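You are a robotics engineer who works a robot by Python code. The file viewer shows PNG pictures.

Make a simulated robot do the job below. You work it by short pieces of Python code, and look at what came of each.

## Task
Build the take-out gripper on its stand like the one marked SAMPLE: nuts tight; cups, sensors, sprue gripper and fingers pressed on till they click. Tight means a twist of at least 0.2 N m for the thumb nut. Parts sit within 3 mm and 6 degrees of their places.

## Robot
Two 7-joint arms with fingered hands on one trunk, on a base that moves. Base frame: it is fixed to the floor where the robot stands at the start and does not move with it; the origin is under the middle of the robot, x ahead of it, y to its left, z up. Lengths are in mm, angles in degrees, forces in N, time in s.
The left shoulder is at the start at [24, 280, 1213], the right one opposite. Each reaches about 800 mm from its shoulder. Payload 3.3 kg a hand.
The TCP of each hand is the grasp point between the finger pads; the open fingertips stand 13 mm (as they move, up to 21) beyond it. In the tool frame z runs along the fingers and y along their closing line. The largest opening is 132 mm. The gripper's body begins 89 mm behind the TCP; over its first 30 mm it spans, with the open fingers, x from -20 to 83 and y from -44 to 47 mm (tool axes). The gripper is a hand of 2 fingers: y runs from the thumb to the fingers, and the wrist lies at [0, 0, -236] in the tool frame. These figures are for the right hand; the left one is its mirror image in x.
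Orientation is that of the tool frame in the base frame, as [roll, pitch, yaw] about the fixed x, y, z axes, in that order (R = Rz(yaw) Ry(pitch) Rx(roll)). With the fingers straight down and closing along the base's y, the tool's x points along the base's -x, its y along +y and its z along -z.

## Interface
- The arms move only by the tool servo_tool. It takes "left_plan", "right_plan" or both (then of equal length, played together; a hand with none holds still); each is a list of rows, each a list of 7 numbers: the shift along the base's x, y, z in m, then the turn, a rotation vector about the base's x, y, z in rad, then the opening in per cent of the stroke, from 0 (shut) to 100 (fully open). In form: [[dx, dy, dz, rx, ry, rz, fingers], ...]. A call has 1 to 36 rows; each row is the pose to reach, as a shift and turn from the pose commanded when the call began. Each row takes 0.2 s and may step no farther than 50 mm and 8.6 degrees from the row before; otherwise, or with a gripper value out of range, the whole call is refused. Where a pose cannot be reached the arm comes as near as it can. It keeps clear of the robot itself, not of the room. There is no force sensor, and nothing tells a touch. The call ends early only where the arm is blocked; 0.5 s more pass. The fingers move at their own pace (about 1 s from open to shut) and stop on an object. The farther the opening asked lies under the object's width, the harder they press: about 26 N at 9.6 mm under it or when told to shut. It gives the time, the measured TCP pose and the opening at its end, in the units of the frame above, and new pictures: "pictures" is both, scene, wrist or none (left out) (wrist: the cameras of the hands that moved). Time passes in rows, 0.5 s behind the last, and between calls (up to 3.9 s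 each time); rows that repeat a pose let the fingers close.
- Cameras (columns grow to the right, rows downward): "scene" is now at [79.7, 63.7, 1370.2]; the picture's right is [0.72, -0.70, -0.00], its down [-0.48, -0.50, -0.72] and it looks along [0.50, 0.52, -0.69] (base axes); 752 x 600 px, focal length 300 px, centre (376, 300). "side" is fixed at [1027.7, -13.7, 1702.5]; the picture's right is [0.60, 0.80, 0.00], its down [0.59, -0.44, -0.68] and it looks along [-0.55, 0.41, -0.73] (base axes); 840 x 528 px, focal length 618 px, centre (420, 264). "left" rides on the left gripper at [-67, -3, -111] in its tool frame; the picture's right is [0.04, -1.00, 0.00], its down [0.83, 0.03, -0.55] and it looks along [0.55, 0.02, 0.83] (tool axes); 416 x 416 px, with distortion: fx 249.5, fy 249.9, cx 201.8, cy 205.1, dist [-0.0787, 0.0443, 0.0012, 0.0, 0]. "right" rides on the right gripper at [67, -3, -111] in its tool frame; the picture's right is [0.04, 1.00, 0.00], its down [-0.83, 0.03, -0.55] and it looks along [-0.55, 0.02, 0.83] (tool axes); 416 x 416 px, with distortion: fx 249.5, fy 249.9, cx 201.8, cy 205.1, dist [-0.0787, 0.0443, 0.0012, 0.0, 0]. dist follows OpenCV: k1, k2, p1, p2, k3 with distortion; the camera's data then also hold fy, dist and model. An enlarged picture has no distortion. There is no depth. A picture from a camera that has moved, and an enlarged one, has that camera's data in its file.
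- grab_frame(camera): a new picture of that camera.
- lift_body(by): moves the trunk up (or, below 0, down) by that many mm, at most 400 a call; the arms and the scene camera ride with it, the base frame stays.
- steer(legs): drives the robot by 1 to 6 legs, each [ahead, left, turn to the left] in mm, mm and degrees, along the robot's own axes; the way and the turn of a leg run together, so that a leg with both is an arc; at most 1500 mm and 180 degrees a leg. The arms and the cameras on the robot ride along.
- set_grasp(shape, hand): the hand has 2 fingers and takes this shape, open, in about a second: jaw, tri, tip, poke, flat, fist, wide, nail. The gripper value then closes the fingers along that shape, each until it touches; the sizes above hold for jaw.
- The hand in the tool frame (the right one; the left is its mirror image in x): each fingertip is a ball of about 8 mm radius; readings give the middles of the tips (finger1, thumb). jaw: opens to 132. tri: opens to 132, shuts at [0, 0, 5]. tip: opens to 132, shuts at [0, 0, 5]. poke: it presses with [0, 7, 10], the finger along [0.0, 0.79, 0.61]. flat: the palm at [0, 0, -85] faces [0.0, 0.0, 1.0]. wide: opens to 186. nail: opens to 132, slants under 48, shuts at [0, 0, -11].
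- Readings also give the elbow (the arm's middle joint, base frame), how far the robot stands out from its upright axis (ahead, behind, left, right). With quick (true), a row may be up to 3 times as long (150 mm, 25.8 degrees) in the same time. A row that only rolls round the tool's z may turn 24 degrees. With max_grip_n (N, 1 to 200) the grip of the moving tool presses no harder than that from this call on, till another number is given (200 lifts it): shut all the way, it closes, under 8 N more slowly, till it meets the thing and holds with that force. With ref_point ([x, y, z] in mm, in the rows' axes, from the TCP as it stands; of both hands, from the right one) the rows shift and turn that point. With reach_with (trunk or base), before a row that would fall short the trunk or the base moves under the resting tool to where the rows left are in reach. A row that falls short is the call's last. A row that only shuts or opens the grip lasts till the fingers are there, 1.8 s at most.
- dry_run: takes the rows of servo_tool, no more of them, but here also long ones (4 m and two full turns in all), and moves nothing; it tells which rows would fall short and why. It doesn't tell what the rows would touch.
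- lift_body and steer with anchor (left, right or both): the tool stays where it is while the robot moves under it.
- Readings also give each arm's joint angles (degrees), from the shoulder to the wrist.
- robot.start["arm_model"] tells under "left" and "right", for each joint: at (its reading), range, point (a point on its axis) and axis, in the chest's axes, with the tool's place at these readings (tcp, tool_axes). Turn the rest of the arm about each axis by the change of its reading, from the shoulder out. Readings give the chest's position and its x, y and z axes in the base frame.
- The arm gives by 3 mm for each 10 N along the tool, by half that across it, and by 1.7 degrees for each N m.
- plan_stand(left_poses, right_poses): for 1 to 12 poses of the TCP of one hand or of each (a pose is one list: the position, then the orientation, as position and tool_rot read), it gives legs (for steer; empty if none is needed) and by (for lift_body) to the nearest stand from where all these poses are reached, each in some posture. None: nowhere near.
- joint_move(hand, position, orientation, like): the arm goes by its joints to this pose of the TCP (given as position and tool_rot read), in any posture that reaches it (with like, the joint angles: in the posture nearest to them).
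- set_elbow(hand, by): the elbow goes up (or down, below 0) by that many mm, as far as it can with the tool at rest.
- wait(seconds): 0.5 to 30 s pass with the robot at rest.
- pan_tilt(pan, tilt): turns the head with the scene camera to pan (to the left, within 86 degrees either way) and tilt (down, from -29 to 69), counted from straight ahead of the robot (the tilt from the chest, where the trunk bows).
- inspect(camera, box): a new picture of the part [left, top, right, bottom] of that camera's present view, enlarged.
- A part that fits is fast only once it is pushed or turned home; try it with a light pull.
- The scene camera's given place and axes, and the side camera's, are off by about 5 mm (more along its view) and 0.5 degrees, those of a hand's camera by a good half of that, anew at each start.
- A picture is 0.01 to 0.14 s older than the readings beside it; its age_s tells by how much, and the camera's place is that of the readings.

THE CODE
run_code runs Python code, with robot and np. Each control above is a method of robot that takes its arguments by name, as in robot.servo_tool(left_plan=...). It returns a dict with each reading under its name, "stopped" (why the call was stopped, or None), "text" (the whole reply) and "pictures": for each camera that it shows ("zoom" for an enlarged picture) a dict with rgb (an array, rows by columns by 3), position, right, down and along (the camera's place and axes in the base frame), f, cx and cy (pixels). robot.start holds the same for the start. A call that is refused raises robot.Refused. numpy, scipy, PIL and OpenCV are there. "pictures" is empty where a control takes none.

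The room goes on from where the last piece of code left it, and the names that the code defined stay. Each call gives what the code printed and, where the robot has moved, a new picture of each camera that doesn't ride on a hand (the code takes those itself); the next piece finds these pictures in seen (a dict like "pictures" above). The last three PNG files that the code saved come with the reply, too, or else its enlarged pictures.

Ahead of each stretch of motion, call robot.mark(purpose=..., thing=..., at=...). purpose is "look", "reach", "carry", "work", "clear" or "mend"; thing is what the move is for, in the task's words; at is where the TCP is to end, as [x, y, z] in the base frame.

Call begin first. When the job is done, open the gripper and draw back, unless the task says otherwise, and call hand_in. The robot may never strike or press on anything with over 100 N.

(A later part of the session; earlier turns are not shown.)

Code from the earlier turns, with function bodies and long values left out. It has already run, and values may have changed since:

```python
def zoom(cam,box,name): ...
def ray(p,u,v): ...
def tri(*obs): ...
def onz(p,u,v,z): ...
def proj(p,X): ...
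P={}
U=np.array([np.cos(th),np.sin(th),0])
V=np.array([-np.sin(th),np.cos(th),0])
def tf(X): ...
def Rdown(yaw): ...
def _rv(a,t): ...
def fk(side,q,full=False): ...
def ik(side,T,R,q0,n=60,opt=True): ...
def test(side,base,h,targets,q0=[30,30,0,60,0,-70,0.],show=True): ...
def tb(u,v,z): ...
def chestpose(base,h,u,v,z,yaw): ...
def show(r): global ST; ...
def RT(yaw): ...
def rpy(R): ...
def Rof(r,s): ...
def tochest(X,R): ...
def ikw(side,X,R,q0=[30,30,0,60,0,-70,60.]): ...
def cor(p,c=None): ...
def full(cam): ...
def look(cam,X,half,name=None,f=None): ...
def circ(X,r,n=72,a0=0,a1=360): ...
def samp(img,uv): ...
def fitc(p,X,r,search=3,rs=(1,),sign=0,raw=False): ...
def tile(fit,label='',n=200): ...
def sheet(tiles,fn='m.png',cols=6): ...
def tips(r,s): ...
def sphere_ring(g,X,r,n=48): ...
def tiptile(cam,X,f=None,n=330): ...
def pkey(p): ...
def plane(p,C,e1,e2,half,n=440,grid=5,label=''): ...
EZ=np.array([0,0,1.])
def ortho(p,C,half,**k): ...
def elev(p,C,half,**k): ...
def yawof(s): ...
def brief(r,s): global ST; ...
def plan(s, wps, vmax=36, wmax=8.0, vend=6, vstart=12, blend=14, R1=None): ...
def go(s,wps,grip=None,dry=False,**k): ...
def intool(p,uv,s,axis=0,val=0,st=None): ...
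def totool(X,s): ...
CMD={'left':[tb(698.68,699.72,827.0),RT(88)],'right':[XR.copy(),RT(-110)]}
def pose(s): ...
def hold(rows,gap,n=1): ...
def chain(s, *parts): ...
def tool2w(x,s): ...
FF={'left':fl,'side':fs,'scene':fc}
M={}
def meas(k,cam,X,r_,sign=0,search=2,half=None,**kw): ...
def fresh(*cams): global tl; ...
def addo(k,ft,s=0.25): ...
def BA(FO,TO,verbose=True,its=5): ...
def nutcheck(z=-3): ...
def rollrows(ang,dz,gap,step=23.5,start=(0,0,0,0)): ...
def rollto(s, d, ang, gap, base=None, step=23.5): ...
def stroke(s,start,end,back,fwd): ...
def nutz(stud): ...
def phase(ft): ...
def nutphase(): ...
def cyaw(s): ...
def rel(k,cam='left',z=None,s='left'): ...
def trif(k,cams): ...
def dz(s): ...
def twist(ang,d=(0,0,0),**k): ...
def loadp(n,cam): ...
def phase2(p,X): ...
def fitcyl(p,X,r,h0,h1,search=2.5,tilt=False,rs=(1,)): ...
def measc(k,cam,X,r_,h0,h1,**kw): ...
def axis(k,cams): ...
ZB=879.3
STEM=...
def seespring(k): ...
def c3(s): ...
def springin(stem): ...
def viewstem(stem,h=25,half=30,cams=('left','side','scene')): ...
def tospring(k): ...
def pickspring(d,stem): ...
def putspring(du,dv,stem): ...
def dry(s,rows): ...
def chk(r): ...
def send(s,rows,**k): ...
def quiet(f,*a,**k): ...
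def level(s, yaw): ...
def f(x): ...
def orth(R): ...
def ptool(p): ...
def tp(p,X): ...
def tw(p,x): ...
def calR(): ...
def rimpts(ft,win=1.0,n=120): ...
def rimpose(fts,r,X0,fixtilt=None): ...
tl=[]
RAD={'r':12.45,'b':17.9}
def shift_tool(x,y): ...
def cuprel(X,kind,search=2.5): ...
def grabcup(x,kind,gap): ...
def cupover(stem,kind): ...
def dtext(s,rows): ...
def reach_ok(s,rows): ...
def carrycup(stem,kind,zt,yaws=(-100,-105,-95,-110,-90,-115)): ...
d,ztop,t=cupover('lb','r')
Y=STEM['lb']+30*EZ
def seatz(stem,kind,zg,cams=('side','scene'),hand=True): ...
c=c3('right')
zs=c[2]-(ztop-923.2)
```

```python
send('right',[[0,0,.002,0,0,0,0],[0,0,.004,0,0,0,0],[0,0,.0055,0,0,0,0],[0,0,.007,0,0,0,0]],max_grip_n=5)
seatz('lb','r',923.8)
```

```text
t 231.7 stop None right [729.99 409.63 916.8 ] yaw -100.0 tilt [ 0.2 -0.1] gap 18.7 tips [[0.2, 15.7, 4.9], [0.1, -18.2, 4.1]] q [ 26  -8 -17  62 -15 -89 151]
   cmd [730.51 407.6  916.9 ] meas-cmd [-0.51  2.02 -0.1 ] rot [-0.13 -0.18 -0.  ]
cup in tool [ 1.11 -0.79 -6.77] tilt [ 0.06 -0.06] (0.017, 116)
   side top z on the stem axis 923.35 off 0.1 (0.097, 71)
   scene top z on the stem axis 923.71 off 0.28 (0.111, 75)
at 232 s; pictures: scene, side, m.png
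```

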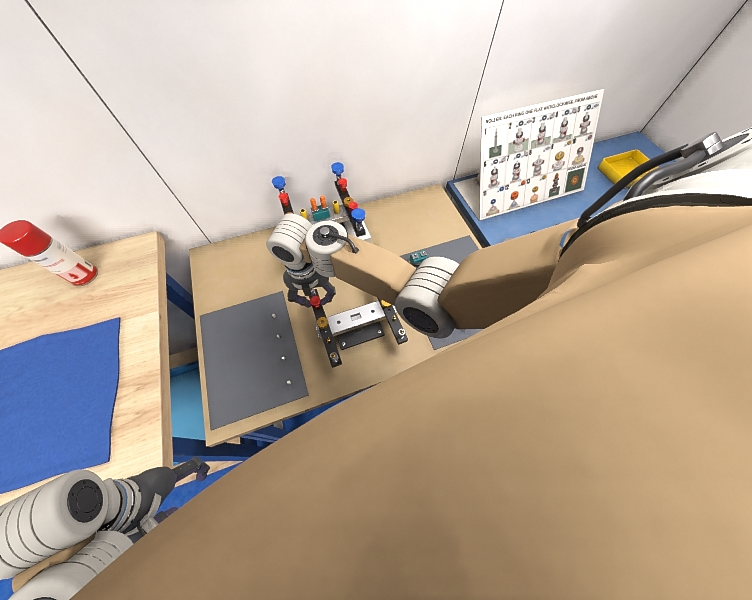

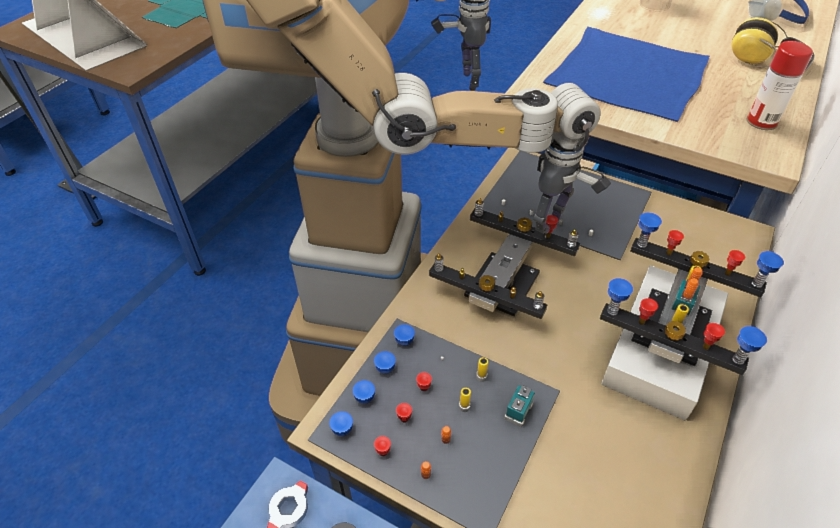

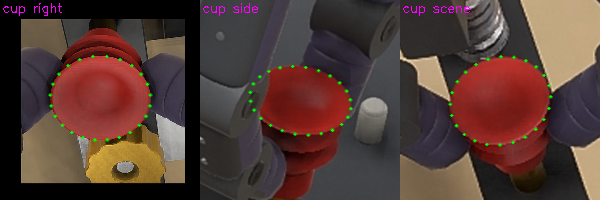

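```python
send('right',[[0,0,.0015,0,0,0,0],[0,0,.003,0,0,0,0]])
seatz('lb','r',923.8)
```

```text
t 232.5 stop None right [729.8  408.95 917.4 ] yaw -100.1 tilt [ 0.1 -0.1] gap 17.0 tips [[0.6, 16.8, 5.9], [-0.3, -19.1, 5.2]] q [ 26  -8 -17  63 -15 -90 151]
   cmd [730.51 407.6  919.9 ] meas-cmd [-0.71  1.34 -2.5 ] rot [-0.12 -0.08 -0.1 ]
cup in tool [ 0.96 -0.79 -5.09] tilt [ 0.09 -0.12] (0.027, 117)
   side top z on the stem axis 923.36 off 0.05 (0.107, 66)
   scene top z on the stem axis 923.72 off 0.27 (0.078, 84)
at 233 s; pictures: scene, side, m.png
```

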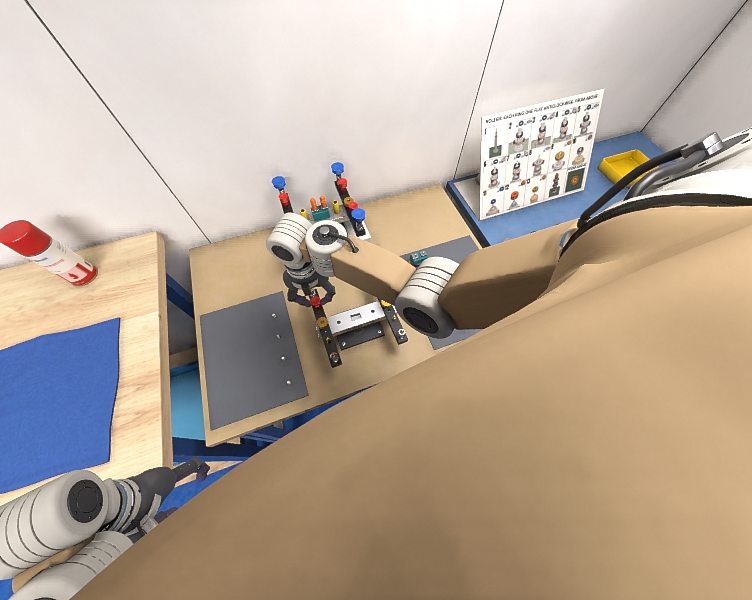

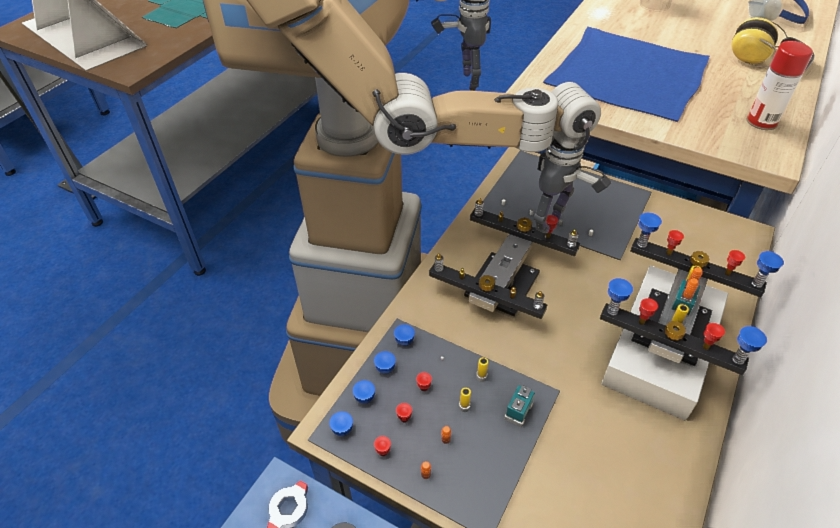

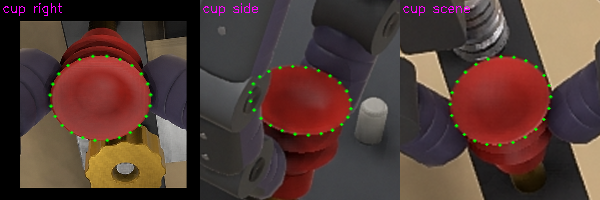

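```python
NAME={'r':'red cup','b':'blue cup'}
def topart(X,zpre,yaws,gap,thing,opengap,zup,last):
    c=c3('right');robot.mark(purpose='clear',thing=last,at=list(tb(c[0],c[1],zup)))
    send('right',hold([],opengap))
    robot.mark(purpose='reach',thing=thing,at=list(tb(X[0],X[1],zpre-20)))
    t=(170-c[1])/(X[1]-c[1]);mid=c+(X-c)*t
    for bu in (0,25,50,-25):
        for yw in yaws:
            dy=(yw-cyaw('right')+180)%360-180;wp=[(c[0],c[1],zup+4,0,opengap),(mid[0]+bu,170,zup,dy*.65,gap),(X[0],X[1],zpre+42,dy,gap),(X[0],X[1],zpre,dy,gap)]
            if reach_ok('right',chain('right',('go',wp,dict(blend=16)),('go',[(X[0],X[1],zpre-22,0,gap)]))): return go('right',wp,blend=16)
    raise RuntimeError('no path')
def fetchcup(k,last,zup,yaws=(-110,-105,-115,-100)):
    kind=k[0];gap={'r':36,'b':46}
    topart(tf(P[k]),846,yaws,gap[kind],NAME[kind],gap[last],zup,NAME[last])
    fresh('right');C,t,x,e=cuprel(P[k],kind,search=4);sheet(tl,'m0.png')
    if e[1]<90 or abs(x[:2]).max()>4 or abs(t).max()>2: raise RuntimeError('look at the cup')
    grabcup(x,kind,gap[kind])
fetchcup('r2','r',946);carrycup('lf','r',945);d,ztop,t=cupover('lf','r')
```

```text
t 233.6 stop None right [729.97 410.07 920.1 ] yaw -100.1 tilt [ 0.2 -0. ] gap 36.4 tips [[0.0, 26.7, 6.7], [0.4, -27.0, 4.8]] q [ 26  -8 -17  63 -15 -90 151]
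   cmd [730.51 407.6  919.9 ] meas-cmd [-0.53  2.47  0.2 ] rot [-0.03 -0.2  -0.1 ]
t 237.8 stop None right [662.27  48.83 844.5 ] yaw -109.9 tilt [ 0.2 -0.2] gap 36.2 tips [[0.0, 26.7, 6.7], [0.4, -27.0, 4.8]] q [ -3   0  39  86 -19 -84 108]
   cmd [663.71  49.88 846.  ] meas-cmd [-1.44 -1.05 -1.5 ] rot [-0.16 -0.15  0.1 ]
cup in tool [ 1.17 -0.84 13.13] tilt [0.13 0.05] (0.021, 120)
t 240.1 stop None right [664.45  50.05 827.7 ] yaw -109.9 tilt [ 0.2 -0.2] gap 18.2 tips [[0.4, 16.7, 5.2], [0.3, -16.8, 3.6]] q [ -3   3  37  81 -22 -79 113]
   cmd [664.81  50.37 827.57] meas-cmd [-0.36 -0.33  0.13] rot [-0.16 -0.15  0.1 ]
t 243.6 stop None right [633.94 408.45 931.6 ] yaw -100.0 tilt [ 0.2 -0.1] gap 17.8 tips [[0.4, 16.7, 5.2], [0.3, -16.8, 3.6]] q [  10   -7  -27   88  -11 -100  156]
   cmd [634.99 406.96 930.8 ] meas-cmd [-1.05  1.48  0.8 ] rot [-0.13 -0.18 -0.  ]
cup in tool [ 0.58  0.35 -6.31] tilt [ 0.21 -0.25] (0.023, 113)
hand cam: stem - neck -0.94 along [0.15 0.99] stem s -0.46 r 4.39
   side [634.64 409.09 936.99] r 12.44 (0.099, 78)
   scene [635.47 407.49 936.99] r 12.43 (0.071, 91)
top [635.21 407.66 938.37] neck [635.11 407.78 910.07] move [-0.13 -0.82] res [ 0.2  0.1 -0.1 -0.7  0.2 -0.2 -0.4  1.1  0.3  0.2]
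at 244 s; pictures: scene, side, m0.png, m.png
```

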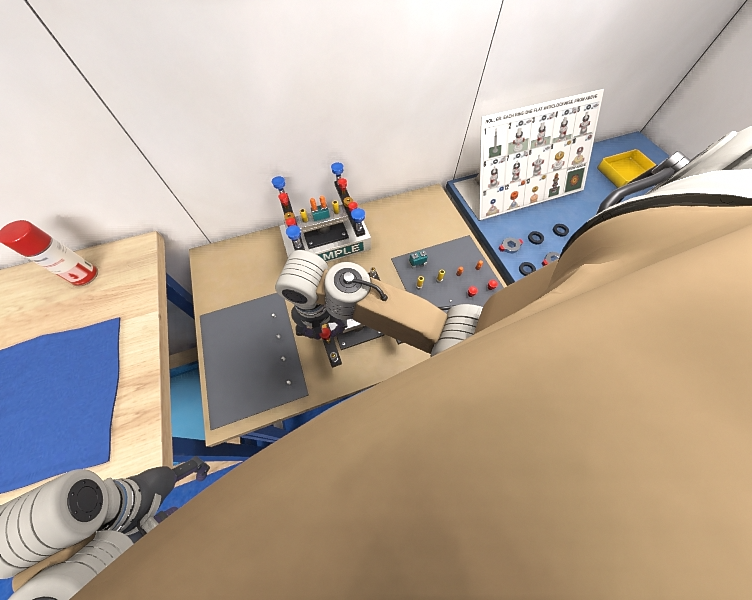

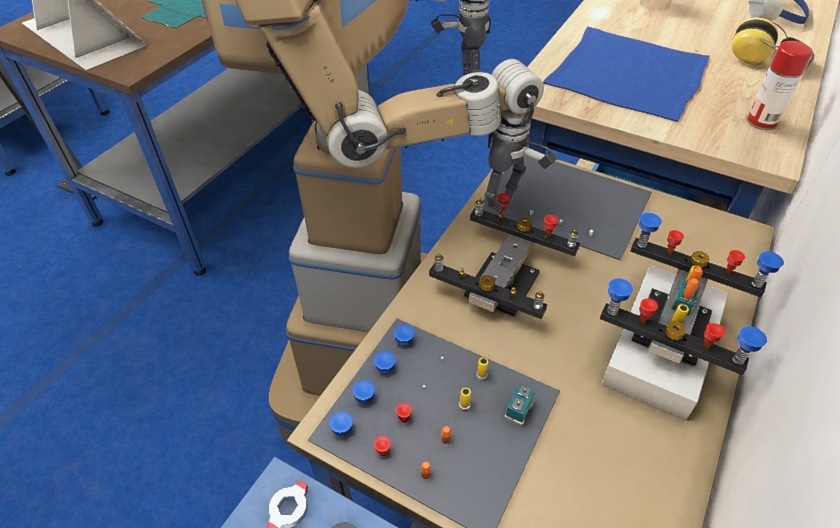

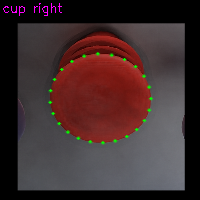

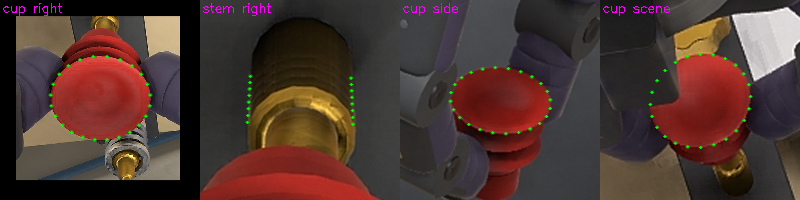

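```python
SEAT={'r':923.3,'b':937.3}
def zrows(z0,z1,step):
    n=max(1,int(np.ceil(abs(z1-z0)/step)));return [[0,0,(z1-z0)*i/n/1000,0,0,0,0] for i in range(1,n+1)]
def putcup(stem,kind,d,ztop,over=5.5):
    c=c3('right');zs=c[2]-(ztop-SEAT[kind]);x0=tp(M['cup','right']['p'],M['cup','right']['X'])
    C,t,x0,e=quiet(cuprel,tw(full('right'),(0.3,0,-6)),kind)
    go('right',[(c[0]+d[0],c[1]+d[1],c[2]-3,0,0),(c[0]+d[0],c[1]+d[1],zs+3,0,0)],vmax=4,vstart=3,vend=3,blend=1)
    fresh('right');C,t,x,e=cuprel(tw(FF['right'],x0),kind)
    if x[2]<x0[2]-0.9 or abs(t).max()>4: sheet(tl);raise RuntimeError('the cup met the stem off centre')
    robot.mark(purpose='work',thing=NAME[kind],at=list(tb(c[0]+d[0],c[1]+d[1],zs-over)))
    send('right',[[0,0,0,0,0,0,0]]+zrows(zs+3,zs-over,2.2),max_grip_n=200)
    o=seatz(stem,kind,SEAT[kind])
    if o[0][0]>SEAT[kind]+0.45: raise RuntimeError('not home')
    send('right',zrows(zs-over,zs+4.5,2.5),max_grip_n=5)
    o2=seatz(stem,kind,SEAT[kind])
    if o2[0][0]>o[0][0]+0.4: raise RuntimeError('came loose')
    print('HOLDS')
putcup('lf','r',d,ztop)
```

```text
t 244.7 stop None right [634.35 407.17 919.2 ] yaw -100.0 tilt [ 0.2 -0. ] gap 17.8 tips [[0.4, 16.7, 5.2], [0.3, -16.8, 3.6]] q [ 10  -6 -27  86 -10 -97 156]
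   cmd [634.86 406.14 918.73] meas-cmd [-0.51  1.02  0.47] rot [-0.03 -0.2   0.  ]
cup in tool [ 0.58  0.34 -6.31] tilt [ 0.19 -0.24] (0.027, 112)
t 245.9 stop None right [633.03 407.65 914.6 ] yaw -100.0 tilt [ 0.4 -0.1] gap 18.8 tips [[-0.4, 15.7, 4.7], [-0.4, -15.4, 4.5]] q [ 10  -6 -27  85 -10 -96 156]
   cmd [634.86 406.14 910.23] meas-cmd [-1.83  1.5   4.37] rot [-0.07 -0.39  0.  ]
cup in tool [ 0.6   0.66 -7.88] tilt [ 0.17 -0.07] (0.023, 113)
   side top z on the stem axis 922.88 off 0.01 (0.093, 83)
   scene top z on the stem axis 923.84 off 0.34 (0.082, 70)
t 247.2 stop None right [634.55 406.64 918.2 ] yaw -100.0 tilt [0.2 0.1] gap 16.9 tips [[0.3, 16.9, 6.2], [0.0, -18.2, 5.2]] q [ 10  -6 -27  86 -10 -97 156]
   cmd [634.86 406.14 920.23] meas-cmd [-0.31  0.49 -2.03] rot [ 0.06 -0.21  0.  ]
cup in tool [ 0.83 -0.2  -5.25] tilt [0.07 0.1 ] (0.024, 112)
   side top z on the stem axis 922.93 off 0.02 (0.08, 83)
   scene top z on the stem axis 924.03 off 0.55 (0.087, 75)
HOLDS
at 247 s; pictures: scene, side, m.png
```

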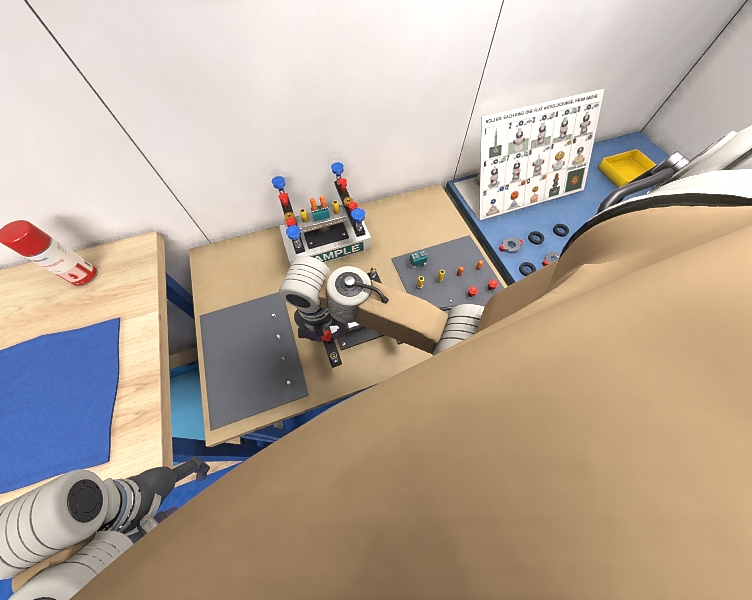

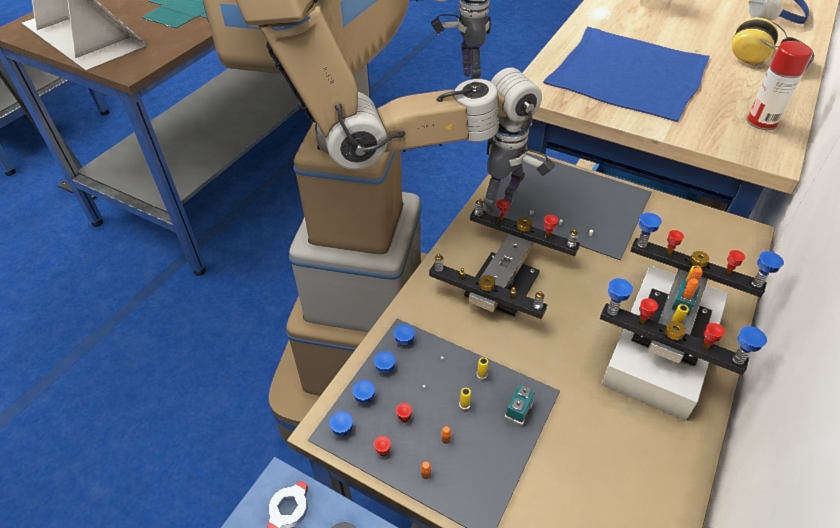

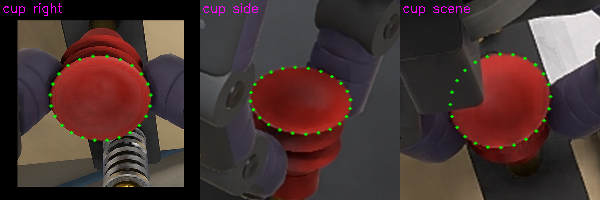

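```python
def cupover(stem,kind):
    fresh('right','side','scene');f=FF['right'];C,t,x,e=cuprel(tw(f,(0.3,0,-5.8)),kind)
    n=EZ+np.radians(t[0])*U+np.radians(t[1])*V;B=C-28.3*n
    long_=stem[0].isupper()
    if long_: fs=quiet(measc,'stem','right',STEM[stem],7.6,1,12,search=3)
    else: fs=quiet(measc,'stem','right',STEM[stem],4.4,2,12,search=3)
    d1=(fs['X']-B)@fs['e'];print('hand cam: stem - neck %.2f along'%d1,tf(fs['e'])[:2],'stem s %.2f r %.2f'%(fs['s'],fs['r']))
    rays=[]
    for c in ('side','scene'):
        ft=quiet(meas,'cup',c,C,RAD[kind],search=3);Cs,ts,es=rimpose([ft],RAD[kind],ft['X'],fixtilt=t);print('  ',c,tf(ft['X']),'r %.2f'%ft['r'],es)
        if es[1]>45: rays.append((c,cor(ft['p']),proj(cor(ft['p']),Cs)))
    A=[];b=[]
    for c,g,uv in rays:
        o,d=ray(g,*uv);o=o+(tb(.25,0,0) if c=='scene' else 0);Mx=np.eye(3)-np.outer(d,d);w=1/(.15 if c=='side' else .35);A+=list(Mx*w);b+=list(Mx@o*w)
    sg=.7 if long_ else .25
    A.append(fs['e']/sg);b.append((fs['e']@(STEM[stem]+28.3*n)-d1)/sg);A.append(EZ/1.2);b.append((C[2]+.8)/1.2)
    A.append(U/1.5);b.append(C@U/1.5);A.append(V/1.5);b.append(C@V/1.5)
    A=np.array(A);b=np.array(b);Cw=np.linalg.lstsq(A,b,rcond=None)[0];Bw=Cw-28.3*n;d=tf(STEM[stem]-Bw)
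    print('top',tf(Cw),'neck',tf(Bw),'move',d[:2],'res',np.round(A@Cw-b,1),'cams',[r[0] for r in rays]);sheet(tl)
    return d[:2],Cw[2],t
fetchcup('b1','r',946,yaws=(-115,-120,-110,-125));carrycup('Lb','b',958);d,ztop,t=cupover('Lb','b')
Y=STEM['Lb']+42*EZ;sheet([elev(look(c,Y,32),Y,30,label=c) for c in ('right','side','scene')],'m2.png')
```

```text
t 248.3 stop None right [632.66 407.05 921.1 ] yaw -100.0 tilt [ 0.2 -0. ] gap 34.9 tips [[-0.8, 25.6, 6.0], [-0.6, -27.3, 4.7]] q [ 10  -6 -27  86 -10 -98 156]
   cmd [634.86 406.14 920.23] meas-cmd [-2.2   0.91  0.87] rot [-0.03 -0.2   0.  ]
t 251.5 stop None right [588.51 114.14 847.1 ] yaw -115.2 tilt [-0.2 -0. ] gap 44.0 tips [[-0.4, 31.4, 5.4], [0.1, -30.7, 5.9]] q [-17  -8  24 102   2 -83 106]
   cmd [588.84 114.49 846.  ] meas-cmd [-0.34 -0.35  1.1 ] rot [-0.01  0.22 -0.2 ]
cup in tool [ 0.69  0.06 13.26] tilt [ 0.07 -0.11] (0.032, 120)
t 253.6 stop None right [587.9  115.73 828.1 ] yaw -115.2 tilt [-0.1 -0. ] gap 27.8 tips [[-0.1, 22.4, 4.6], [-0.5, -22.4, 4.9]] q [-16  -8  24  97   2 -79 106]
   cmd [589.17 114.27 827.44] meas-cmd [-1.27  1.46  0.66] rot [-0.05  0.13 -0.2 ]
t 257.7 stop None right [776.58 410.92 944.1 ] yaw -100.0 tilt [-0.  -0.2] gap 27.8 tips [[-0.1, 22.4, 4.6], [0.2, -21.2, 4.3]] q [ 35 -10 -15  53   1 -90 135]
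   cmd [776.71 410.28 944.4 ] meas-cmd [-0.13  0.64 -0.3 ] rot [-0.2   0.03  0.  ]
cup in tool [ 1.18  0.71 -6.65] tilt [0.03 0.29] (0.031, 112)
hand cam: stem - neck 1.06 along [0.16 0.99] stem s 0.14 r 7.70
   side [777.2  409.94 951.51] r 17.83 (0.123, 57)
   scene [776.7  409.7  951.51] r 17.83 (0.076, 89)
top [777.24 409.75 951.66] neck [777.22 409.61 923.36] move [-0.51  0.67] res [-0.3 -0.3 -0.1  0.6  0.3  0.5  0.7 -0.5  0.4  0.2] cams ['side', 'scene']
at 258 s; pictures: scene, side, m0.png, m.png, m2.png
```

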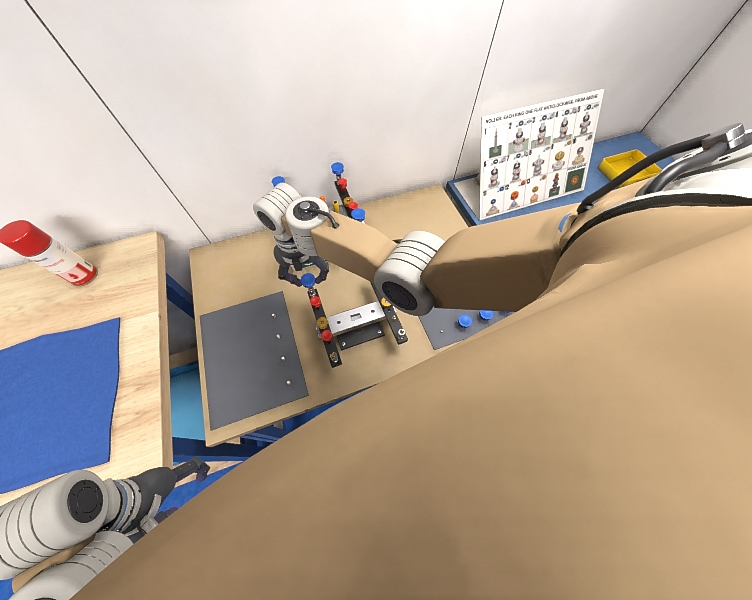

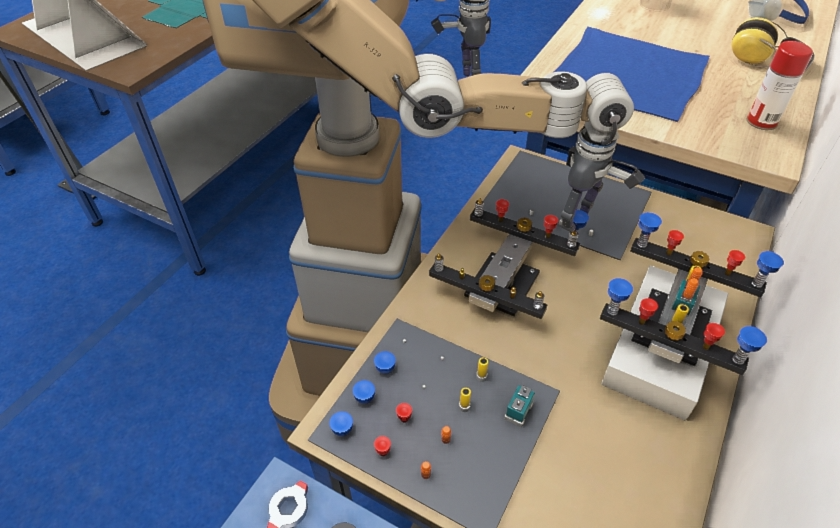

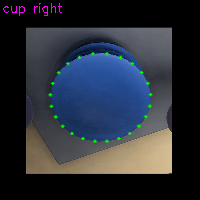

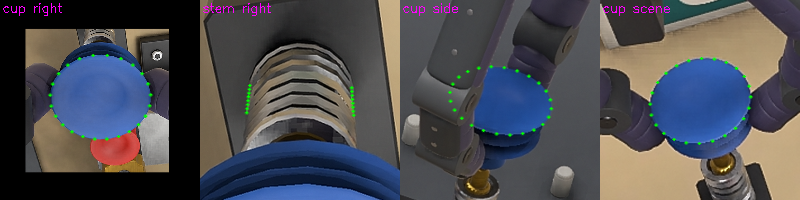

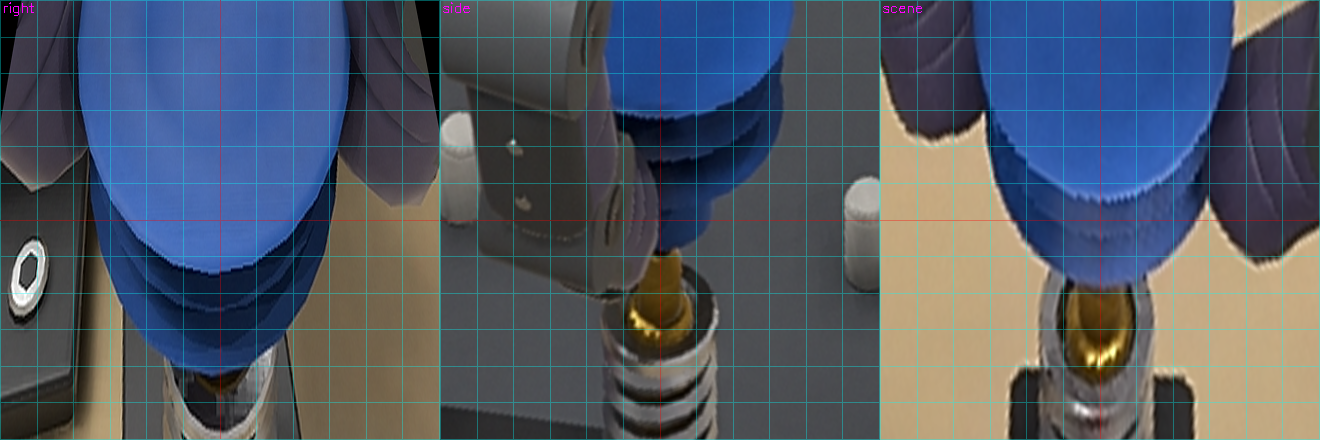

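```python
putcup('Lb','b',d,ztop)
```

```text
t 259.2 stop None right [775.97 411.52 933.1 ] yaw -100.0 tilt [-0.1 -0.3] gap 27.8 tips [[-0.1, 22.4, 4.6], [0.2, -21.2, 4.3]] q [ 35 -11 -15  50   2 -87 134]
   cmd [776.2  410.95 933.04] meas-cmd [-0.23  0.57  0.06] rot [-0.3   0.05  0.  ]
cup in tool [ 1.14  0.68 -6.67] tilt [-0.05  0.05] (0.028, 112)
t 260.3 stop None right [774.82 412.36 927.4 ] yaw -100.0 tilt [ 0.1 -0.2] gap 28.7 tips [[0.4, 21.9, 3.8], [-0.5, -20.5, 3.5]] q [ 36 -11 -14  48   2 -85 134]
   cmd [776.2  410.95 924.54] meas-cmd [-1.38  1.42  2.86] rot [-0.21 -0.06 -0.  ]
cup in tool [ 1.18  1.14 -8.03] tilt [ 0.17 -0.16] (0.033, 111)
   side top z on the stem axis 937.65 off 0.13 (0.153, 54)
   scene top z on the stem axis 937.21 off 0.06 (0.072, 87)
t 261.5 stop None right [774.7  410.88 931.6 ] yaw -100.0 tilt [-0.1 -0.3] gap 26.6 tips [[0.0, 21.9, 4.2], [0.2, -22.8, 5.3]] q [ 35 -11 -15  51   2 -87 134]
   cmd [776.2  410.95 934.54] meas-cmd [-1.5  -0.07 -2.94] rot [-0.3   0.05  0.  ]
cup in tool [ 1.47 -0.05 -5.21] tilt [0.08 0.01] (0.032, 112)
   side top z on the stem axis 937.71 off 0.21 (0.128, 63)
   scene top z on the stem axis 937.23 off 0.14 (0.078, 92)
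HOLDS
at 262 s; pictures: scene, side, m.png
```

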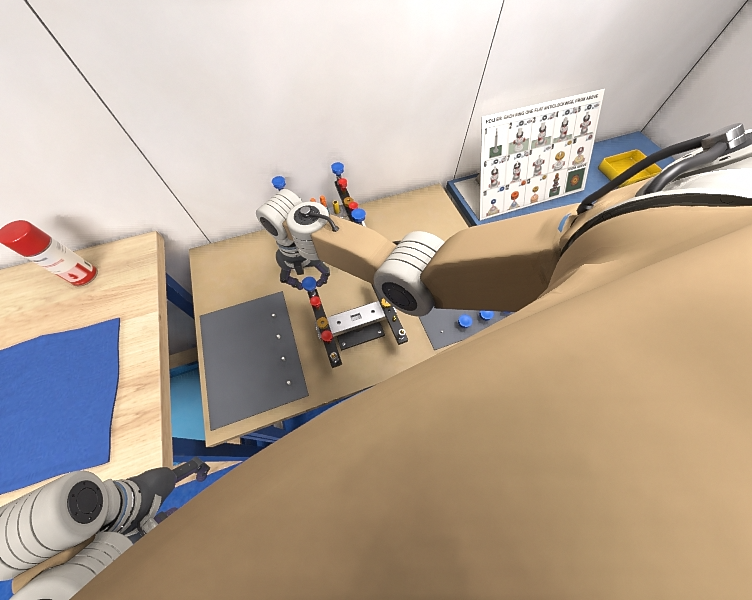

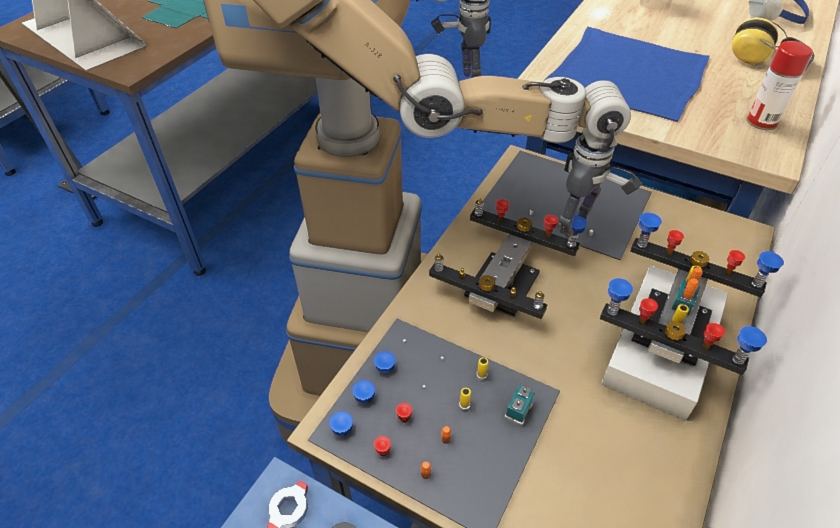

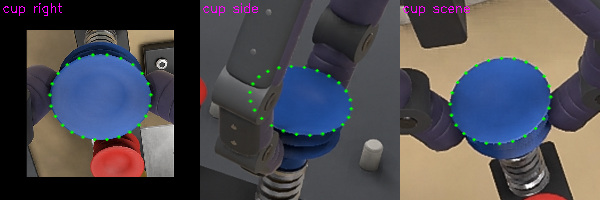

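```python
fetchcup('b2','b',958,yaws=(-115,-120,-125,-112));carrycup('Lf','b',955);d,ztop,t=cupover('Lf','b')
```

```text
t 262.5 stop None right [774.91 411.34 936.4 ] yaw -100.0 tilt [-0.1 -0.3] gap 48.0 tips [[0.0, 31.0, 4.8], [0.0, -31.1, 4.2]] q [ 35 -11 -15  51   2 -87 134]
   cmd [776.2  410.95 934.54] meas-cmd [-1.3   0.39  1.86] rot [-0.3   0.05  0.  ]
t 267.1 stop None right [588.52  52.46 845.8 ] yaw -115.0 tilt [-0.3 -0.1] gap 47.1 tips [[0.0, 31.0, 4.8], [-0.1, -31.1, 3.8]] q [-12 -11  41  99   4 -83  87]
   cmd [588.97  49.65 846.  ] meas-cmd [-0.45  2.81 -0.2 ] rot [-0.1   0.27  0.  ]
cup in tool [ 1.75  0.94 13.5 ] tilt [0.14 0.08] (0.029, 120)
t 269.2 stop None right [589.12  48.91 827.2 ] yaw -115.0 tilt [-0.3 -0.1] gap 28.8 tips [[0.0, 21.1, 5.1], [0.1, -22.6, 4.3]] q [-10 -10  42  94   4 -79  86]
   cmd [589.89  48.19 827.2 ] meas-cmd [-0.76  0.72 -0.  ] rot [-0.1   0.27  0.  ]
t 273.4 stop None right [587.6  405.51 943.8 ] yaw -100.3 tilt [ 0.2 -0.1] gap 28.7 tips [[0.0, 21.1, 5.1], [0.2, -22.6, 3.8]] q [   4   -4  -34   98   -7 -104  159]
   cmd [589.25 405.41 944.4 ] meas-cmd [-1.65  0.1  -0.6 ] rot [-0.13 -0.18 -0.3 ]
cup in tool [ 0.06 -0.43 -7.2 ] tilt [-0.1   0.35] (0.03, 104)
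hand cam: stem - neck -1.07 along [0.16 0.99] stem s -0.57 r 7.86
   side [588.39 406.27 951.46] r 17.74 (0.12, 62)
   scene [588.27 405.77 951.46] r 17.90 (0.145, 53)
top [588.47 405.89 951.84] neck [588.52 405.71 923.54] move [ 0.73 -0.31] res [ 0.   0.1  0.  -0.2  0.5  0.  -1.3 -0.4 -0.1 -0.2] cams ['side', 'scene']
at 273 s; pictures: scene, side, m0.png, m.png
```

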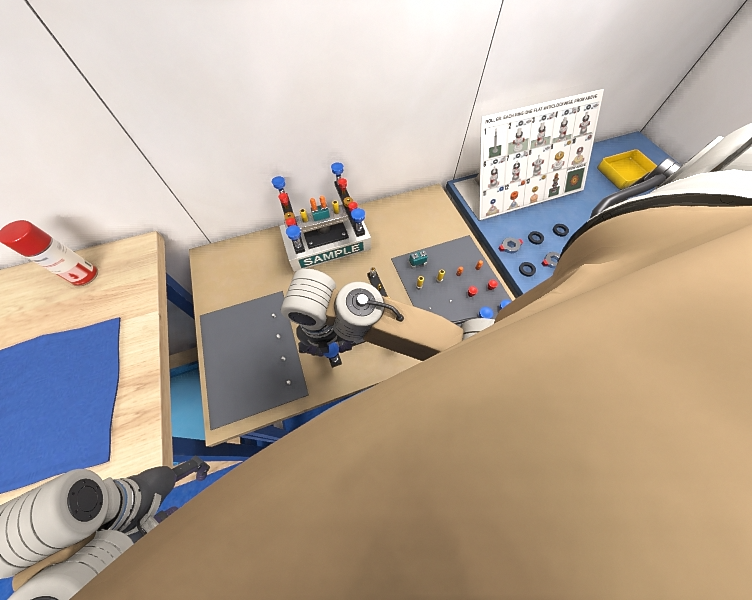

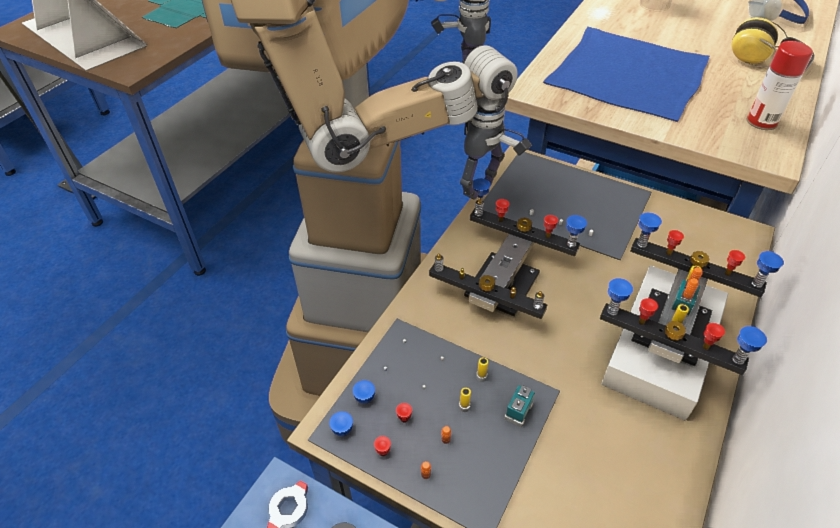

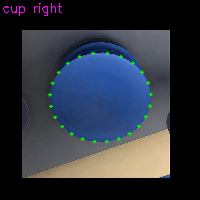

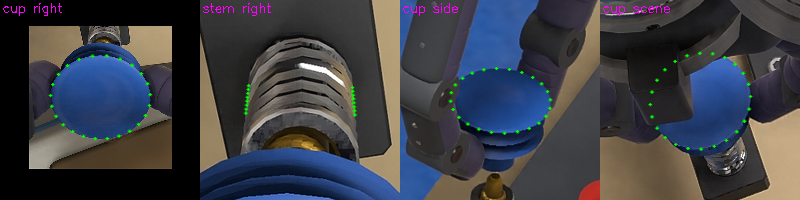

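```python
SEAT['b']=937.5
putcup('Lf','b',d,ztop)
```

```text
t 274.5 stop None right [590.29 405.4  933.2 ] yaw -100.3 tilt [ 0.1 -0.2] gap 28.7 tips [[0.0, 21.1, 5.1], [0.2, -22.6, 3.8]] q [   4   -4  -34   96   -6 -102  159]
   cmd [589.98 405.1  933.06] meas-cmd [0.31 0.3  0.14] rot [-0.21 -0.06 -0.3 ]
cup in tool [ 0.09 -0.43 -7.28] tilt [-0.23  0.27] (0.031, 113)
t 275.9 stop None right [588.26 406.75 928.9 ] yaw -100.3 tilt [ 0.2 -0.2] gap 28.7 tips [[0.0, 21.1, 5.1], [-0.2, -20.8, 2.9]] q [   4   -4  -34   95   -6 -101  159]
   cmd [589.98 405.1  924.56] meas-cmd [-1.72  1.65  4.34] rot [-0.23 -0.16 -0.3 ]
cup in tool [ 0.07  0.57 -8.86] tilt [-0.06 -0.06] (0.032, 113)
   side top z on the stem axis 936.94 off 0.2 (0.092, 76)
   scene top z on the stem axis 937.87 off 0.41 (0.117, 53)
t 277.2 stop None right [588.46 405.23 934.8 ] yaw -100.4 tilt [ 0.3 -0.2] gap 25.7 tips [[-0.3, 20.7, 5.9], [-0.5, -23.1, 5.3]] q [   5   -3  -36   97   -1 -102  155]
   cmd [589.98 405.1  934.56] meas-cmd [-1.52  0.14  0.24] rot [-0.15 -0.28 -0.4 ]
cup in tool [ 0.1  -0.28 -6.56] tilt [-0.13 -0.34] (0.034, 112)
   side top z on the stem axis 940.84 off 0.09 (0.128, 60)
   scene top z on the stem axis 939.36 off 0.34 (0.182, 41)
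Traceback (most recent call last):
  File "code110", line 2, in <module>
    putcup('Lf','b',d,ztop)
    ~~~~~~^^^^^^^^^^^^^^^^^
  File "code106", line 17, in putcup
    if o2[0][0]>o[0][0]+0.4: raise RuntimeError('came loose')
                             ^^^^^^^^^^^^^^^^^^^^^^^^^^^^^^^^
RuntimeError: came loose
at 277 s; pictures: scene, side, m.png
```

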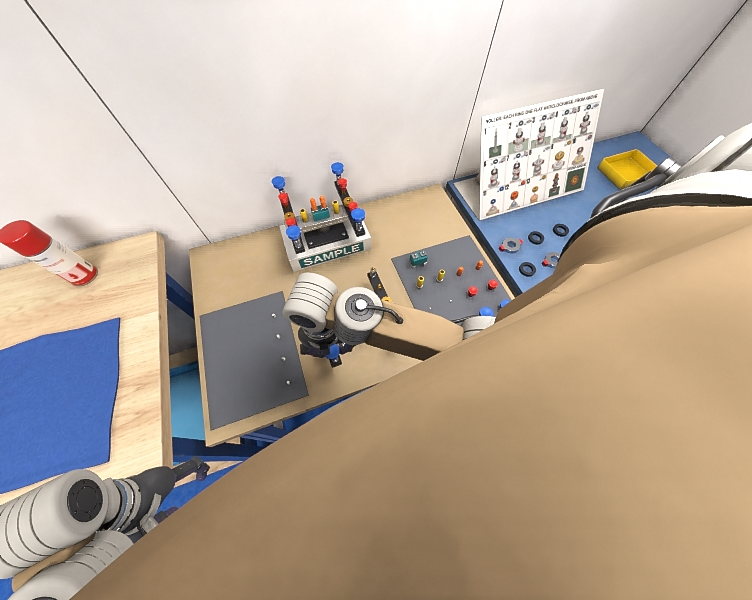

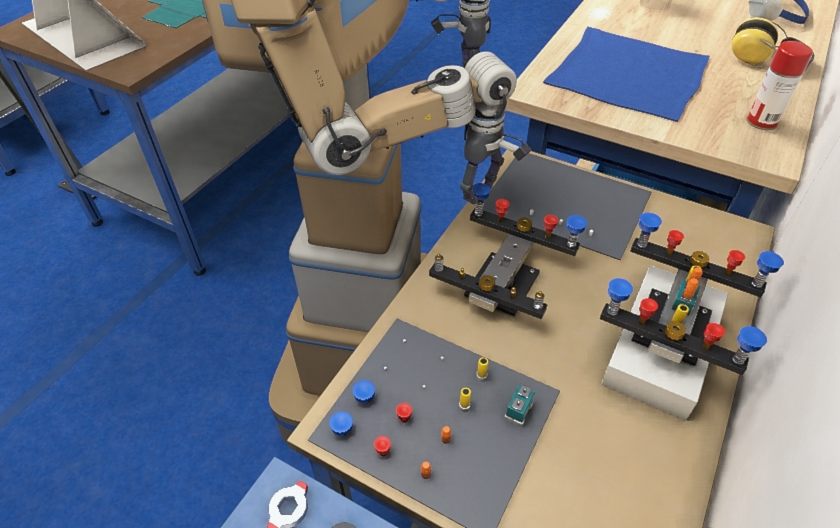

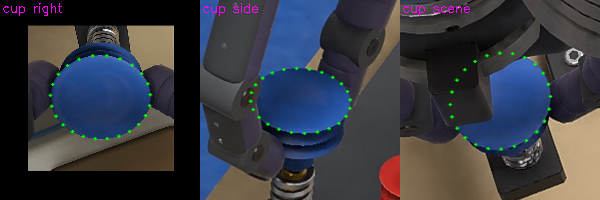

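```python
c=c3('right');robot.mark(purpose='work',thing='blue cup',at=list(tb(c[0],c[1],923)))
send('right',zrows(c[2],943.5,4),max_grip_n=10)
d,ztop,t=cupover('Lf','b')
if abs(d).max()<2: putcup('Lf','b',d*0.7,ztop,over=7.5)
```

```text
t 278.3 stop None right [588.79 404.98 943.5 ] yaw -100.3 tilt [ 0.2 -0.1] gap 26.9 tips [[0.2, 20.9, 4.7], [-0.8, -21.6, 4.9]] q [   5   -3  -36   98   -1 -104  155]
   cmd [589.98 405.1  943.5 ] meas-cmd [-1.19 -0.12  0.  ] rot [-0.13 -0.18 -0.3 ]
cup in tool [ 0.06  0.1  -7.19] tilt [-0.18 -0.53] (0.039, 107)
hand cam: stem - neck -0.48 along [0.17 0.99] stem s -0.92 r 7.74
   side [587.91 406.81 949.33] r 17.99 (0.103, 69)
   scene [589.19 404.87 949.33] r 17.84 (0.116, 60)
top [588.7  405.   951.01] neck [588.79 405.26 922.71] move [0.46 0.14] res [ 0.2  0.2 -0.  -0.7  0.  -0.2 -1.   0.7  0.7  0. ] cams ['side', 'scene']
t 279.4 stop None right [588.4  405.59 933.2 ] yaw -100.3 tilt [ 0.1 -0.2] gap 26.9 tips [[0.2, 20.9, 4.7], [-0.8, -21.6, 4.9]] q [   5   -3  -36   96    0 -102  155]
   cmd [590.3  405.2  932.99] meas-cmd [-1.9   0.39  0.21] rot [-0.21 -0.06 -0.3 ]
cup in tool [ 0.04  0.1  -7.18] tilt [-0.21 -0.38] (0.028, 116)
t 280.7 stop None right [590.61 406.36 927.8 ] yaw -100.3 tilt [ 0.3 -0.1] gap 27.8 tips [[0.2, 20.9, 4.7], [-0.1, -20.8, 3.9]] q [   5   -3  -36   95    0 -100  155]
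   cmd [590.3  405.2  922.49] meas-cmd [0.31 1.16 5.31] rot [-0.05 -0.3  -0.3 ]
cup in tool [-0.    0.31 -9.13] tilt [ 0.08 -0.12] (0.033, 115)
   side top z on the stem axis 936.95 off 0.19 (0.119, 62)
   scene top z on the stem axis 937.56 off 0.47 (0.13, 58)
t 282.3 stop None right [590.03 405.3  935.4 ] yaw -100.3 tilt [ 0.2 -0.1] gap 26.7 tips [[0.3, 22.7, 5.8], [-0.2, -23.4, 4.7]] q [   5   -3  -36   96    0 -102  155]
   cmd [590.3  405.2  934.49] meas-cmd [-0.27  0.1   0.91] rot [-0.13 -0.18 -0.3 ]
cup in tool [ 0.21 -0.08 -7.31] tilt [ 0.57 -0.36] (0.03, 116)
   side top z on the stem axis 941.79 off 0.37 (0.117, 68)
   scene top z on the stem axis 945.15 off 0.65 (0.124, 55)
Traceback (most recent call last):
  File "code111", line 5, in <module>
    if abs(d).max()<2: putcup('Lf','b',d*0.7,ztop,over=7.5)
                       ~~~~~~^^^^^^^^^^^^^^^^^^^^^^^^^^^^^^
  File "code106", line 17, in putcup
    if o2[0][0]>o[0][0]+0.4: raise RuntimeError('came loose')
                             ^^^^^^^^^^^^^^^^^^^^^^^^^^^^^^^^
RuntimeError: came loose
at 282 s; pictures: scene, side, m.png
```

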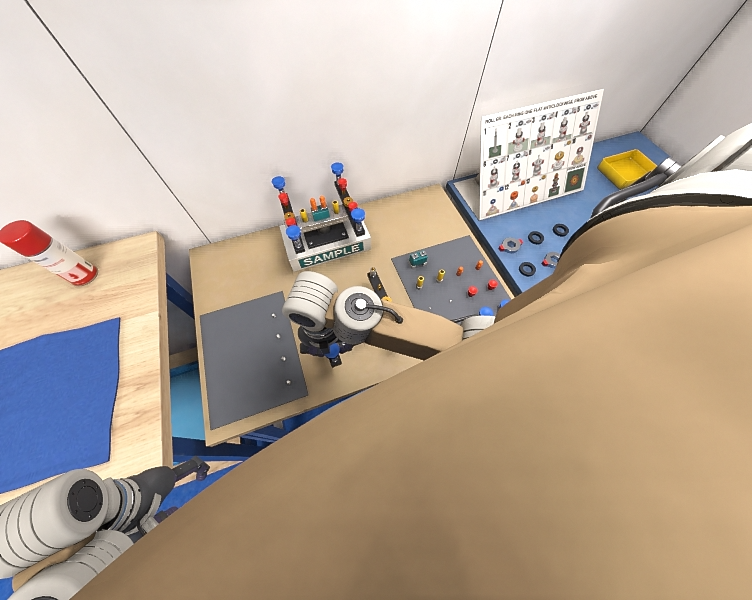

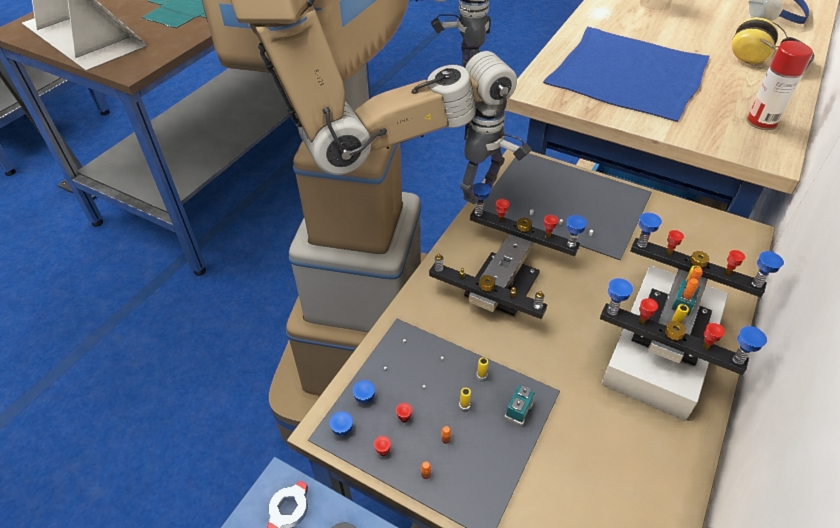

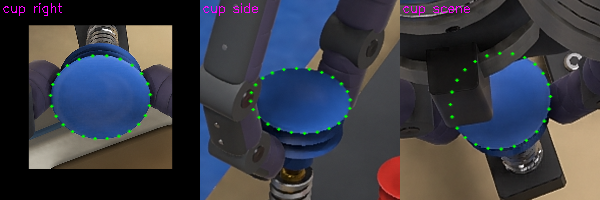

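```python
t2=[]
for k in ('Lf','Lb','Rf'):
    Y=STEM[k]+22*EZ;t2.append(elev(look('side',Y,28),Y,26,label=k))
Y=np.r_[P['Sb_Lf'][:2],ZB+60+22];t2.append(elev(look('side',Y,28),Y,26,label='sample Lf'))
Y=STEM['Lf']+22*EZ;t2.append(elev(look('right',Y,28),Y,26,label='Lf hand'));t2.append(elev(look('left',Y,28),Y,26,label='Lf left cam'))
sheet(t2,cols=3)
```

```text
at 282 s; pictures: m.png
```

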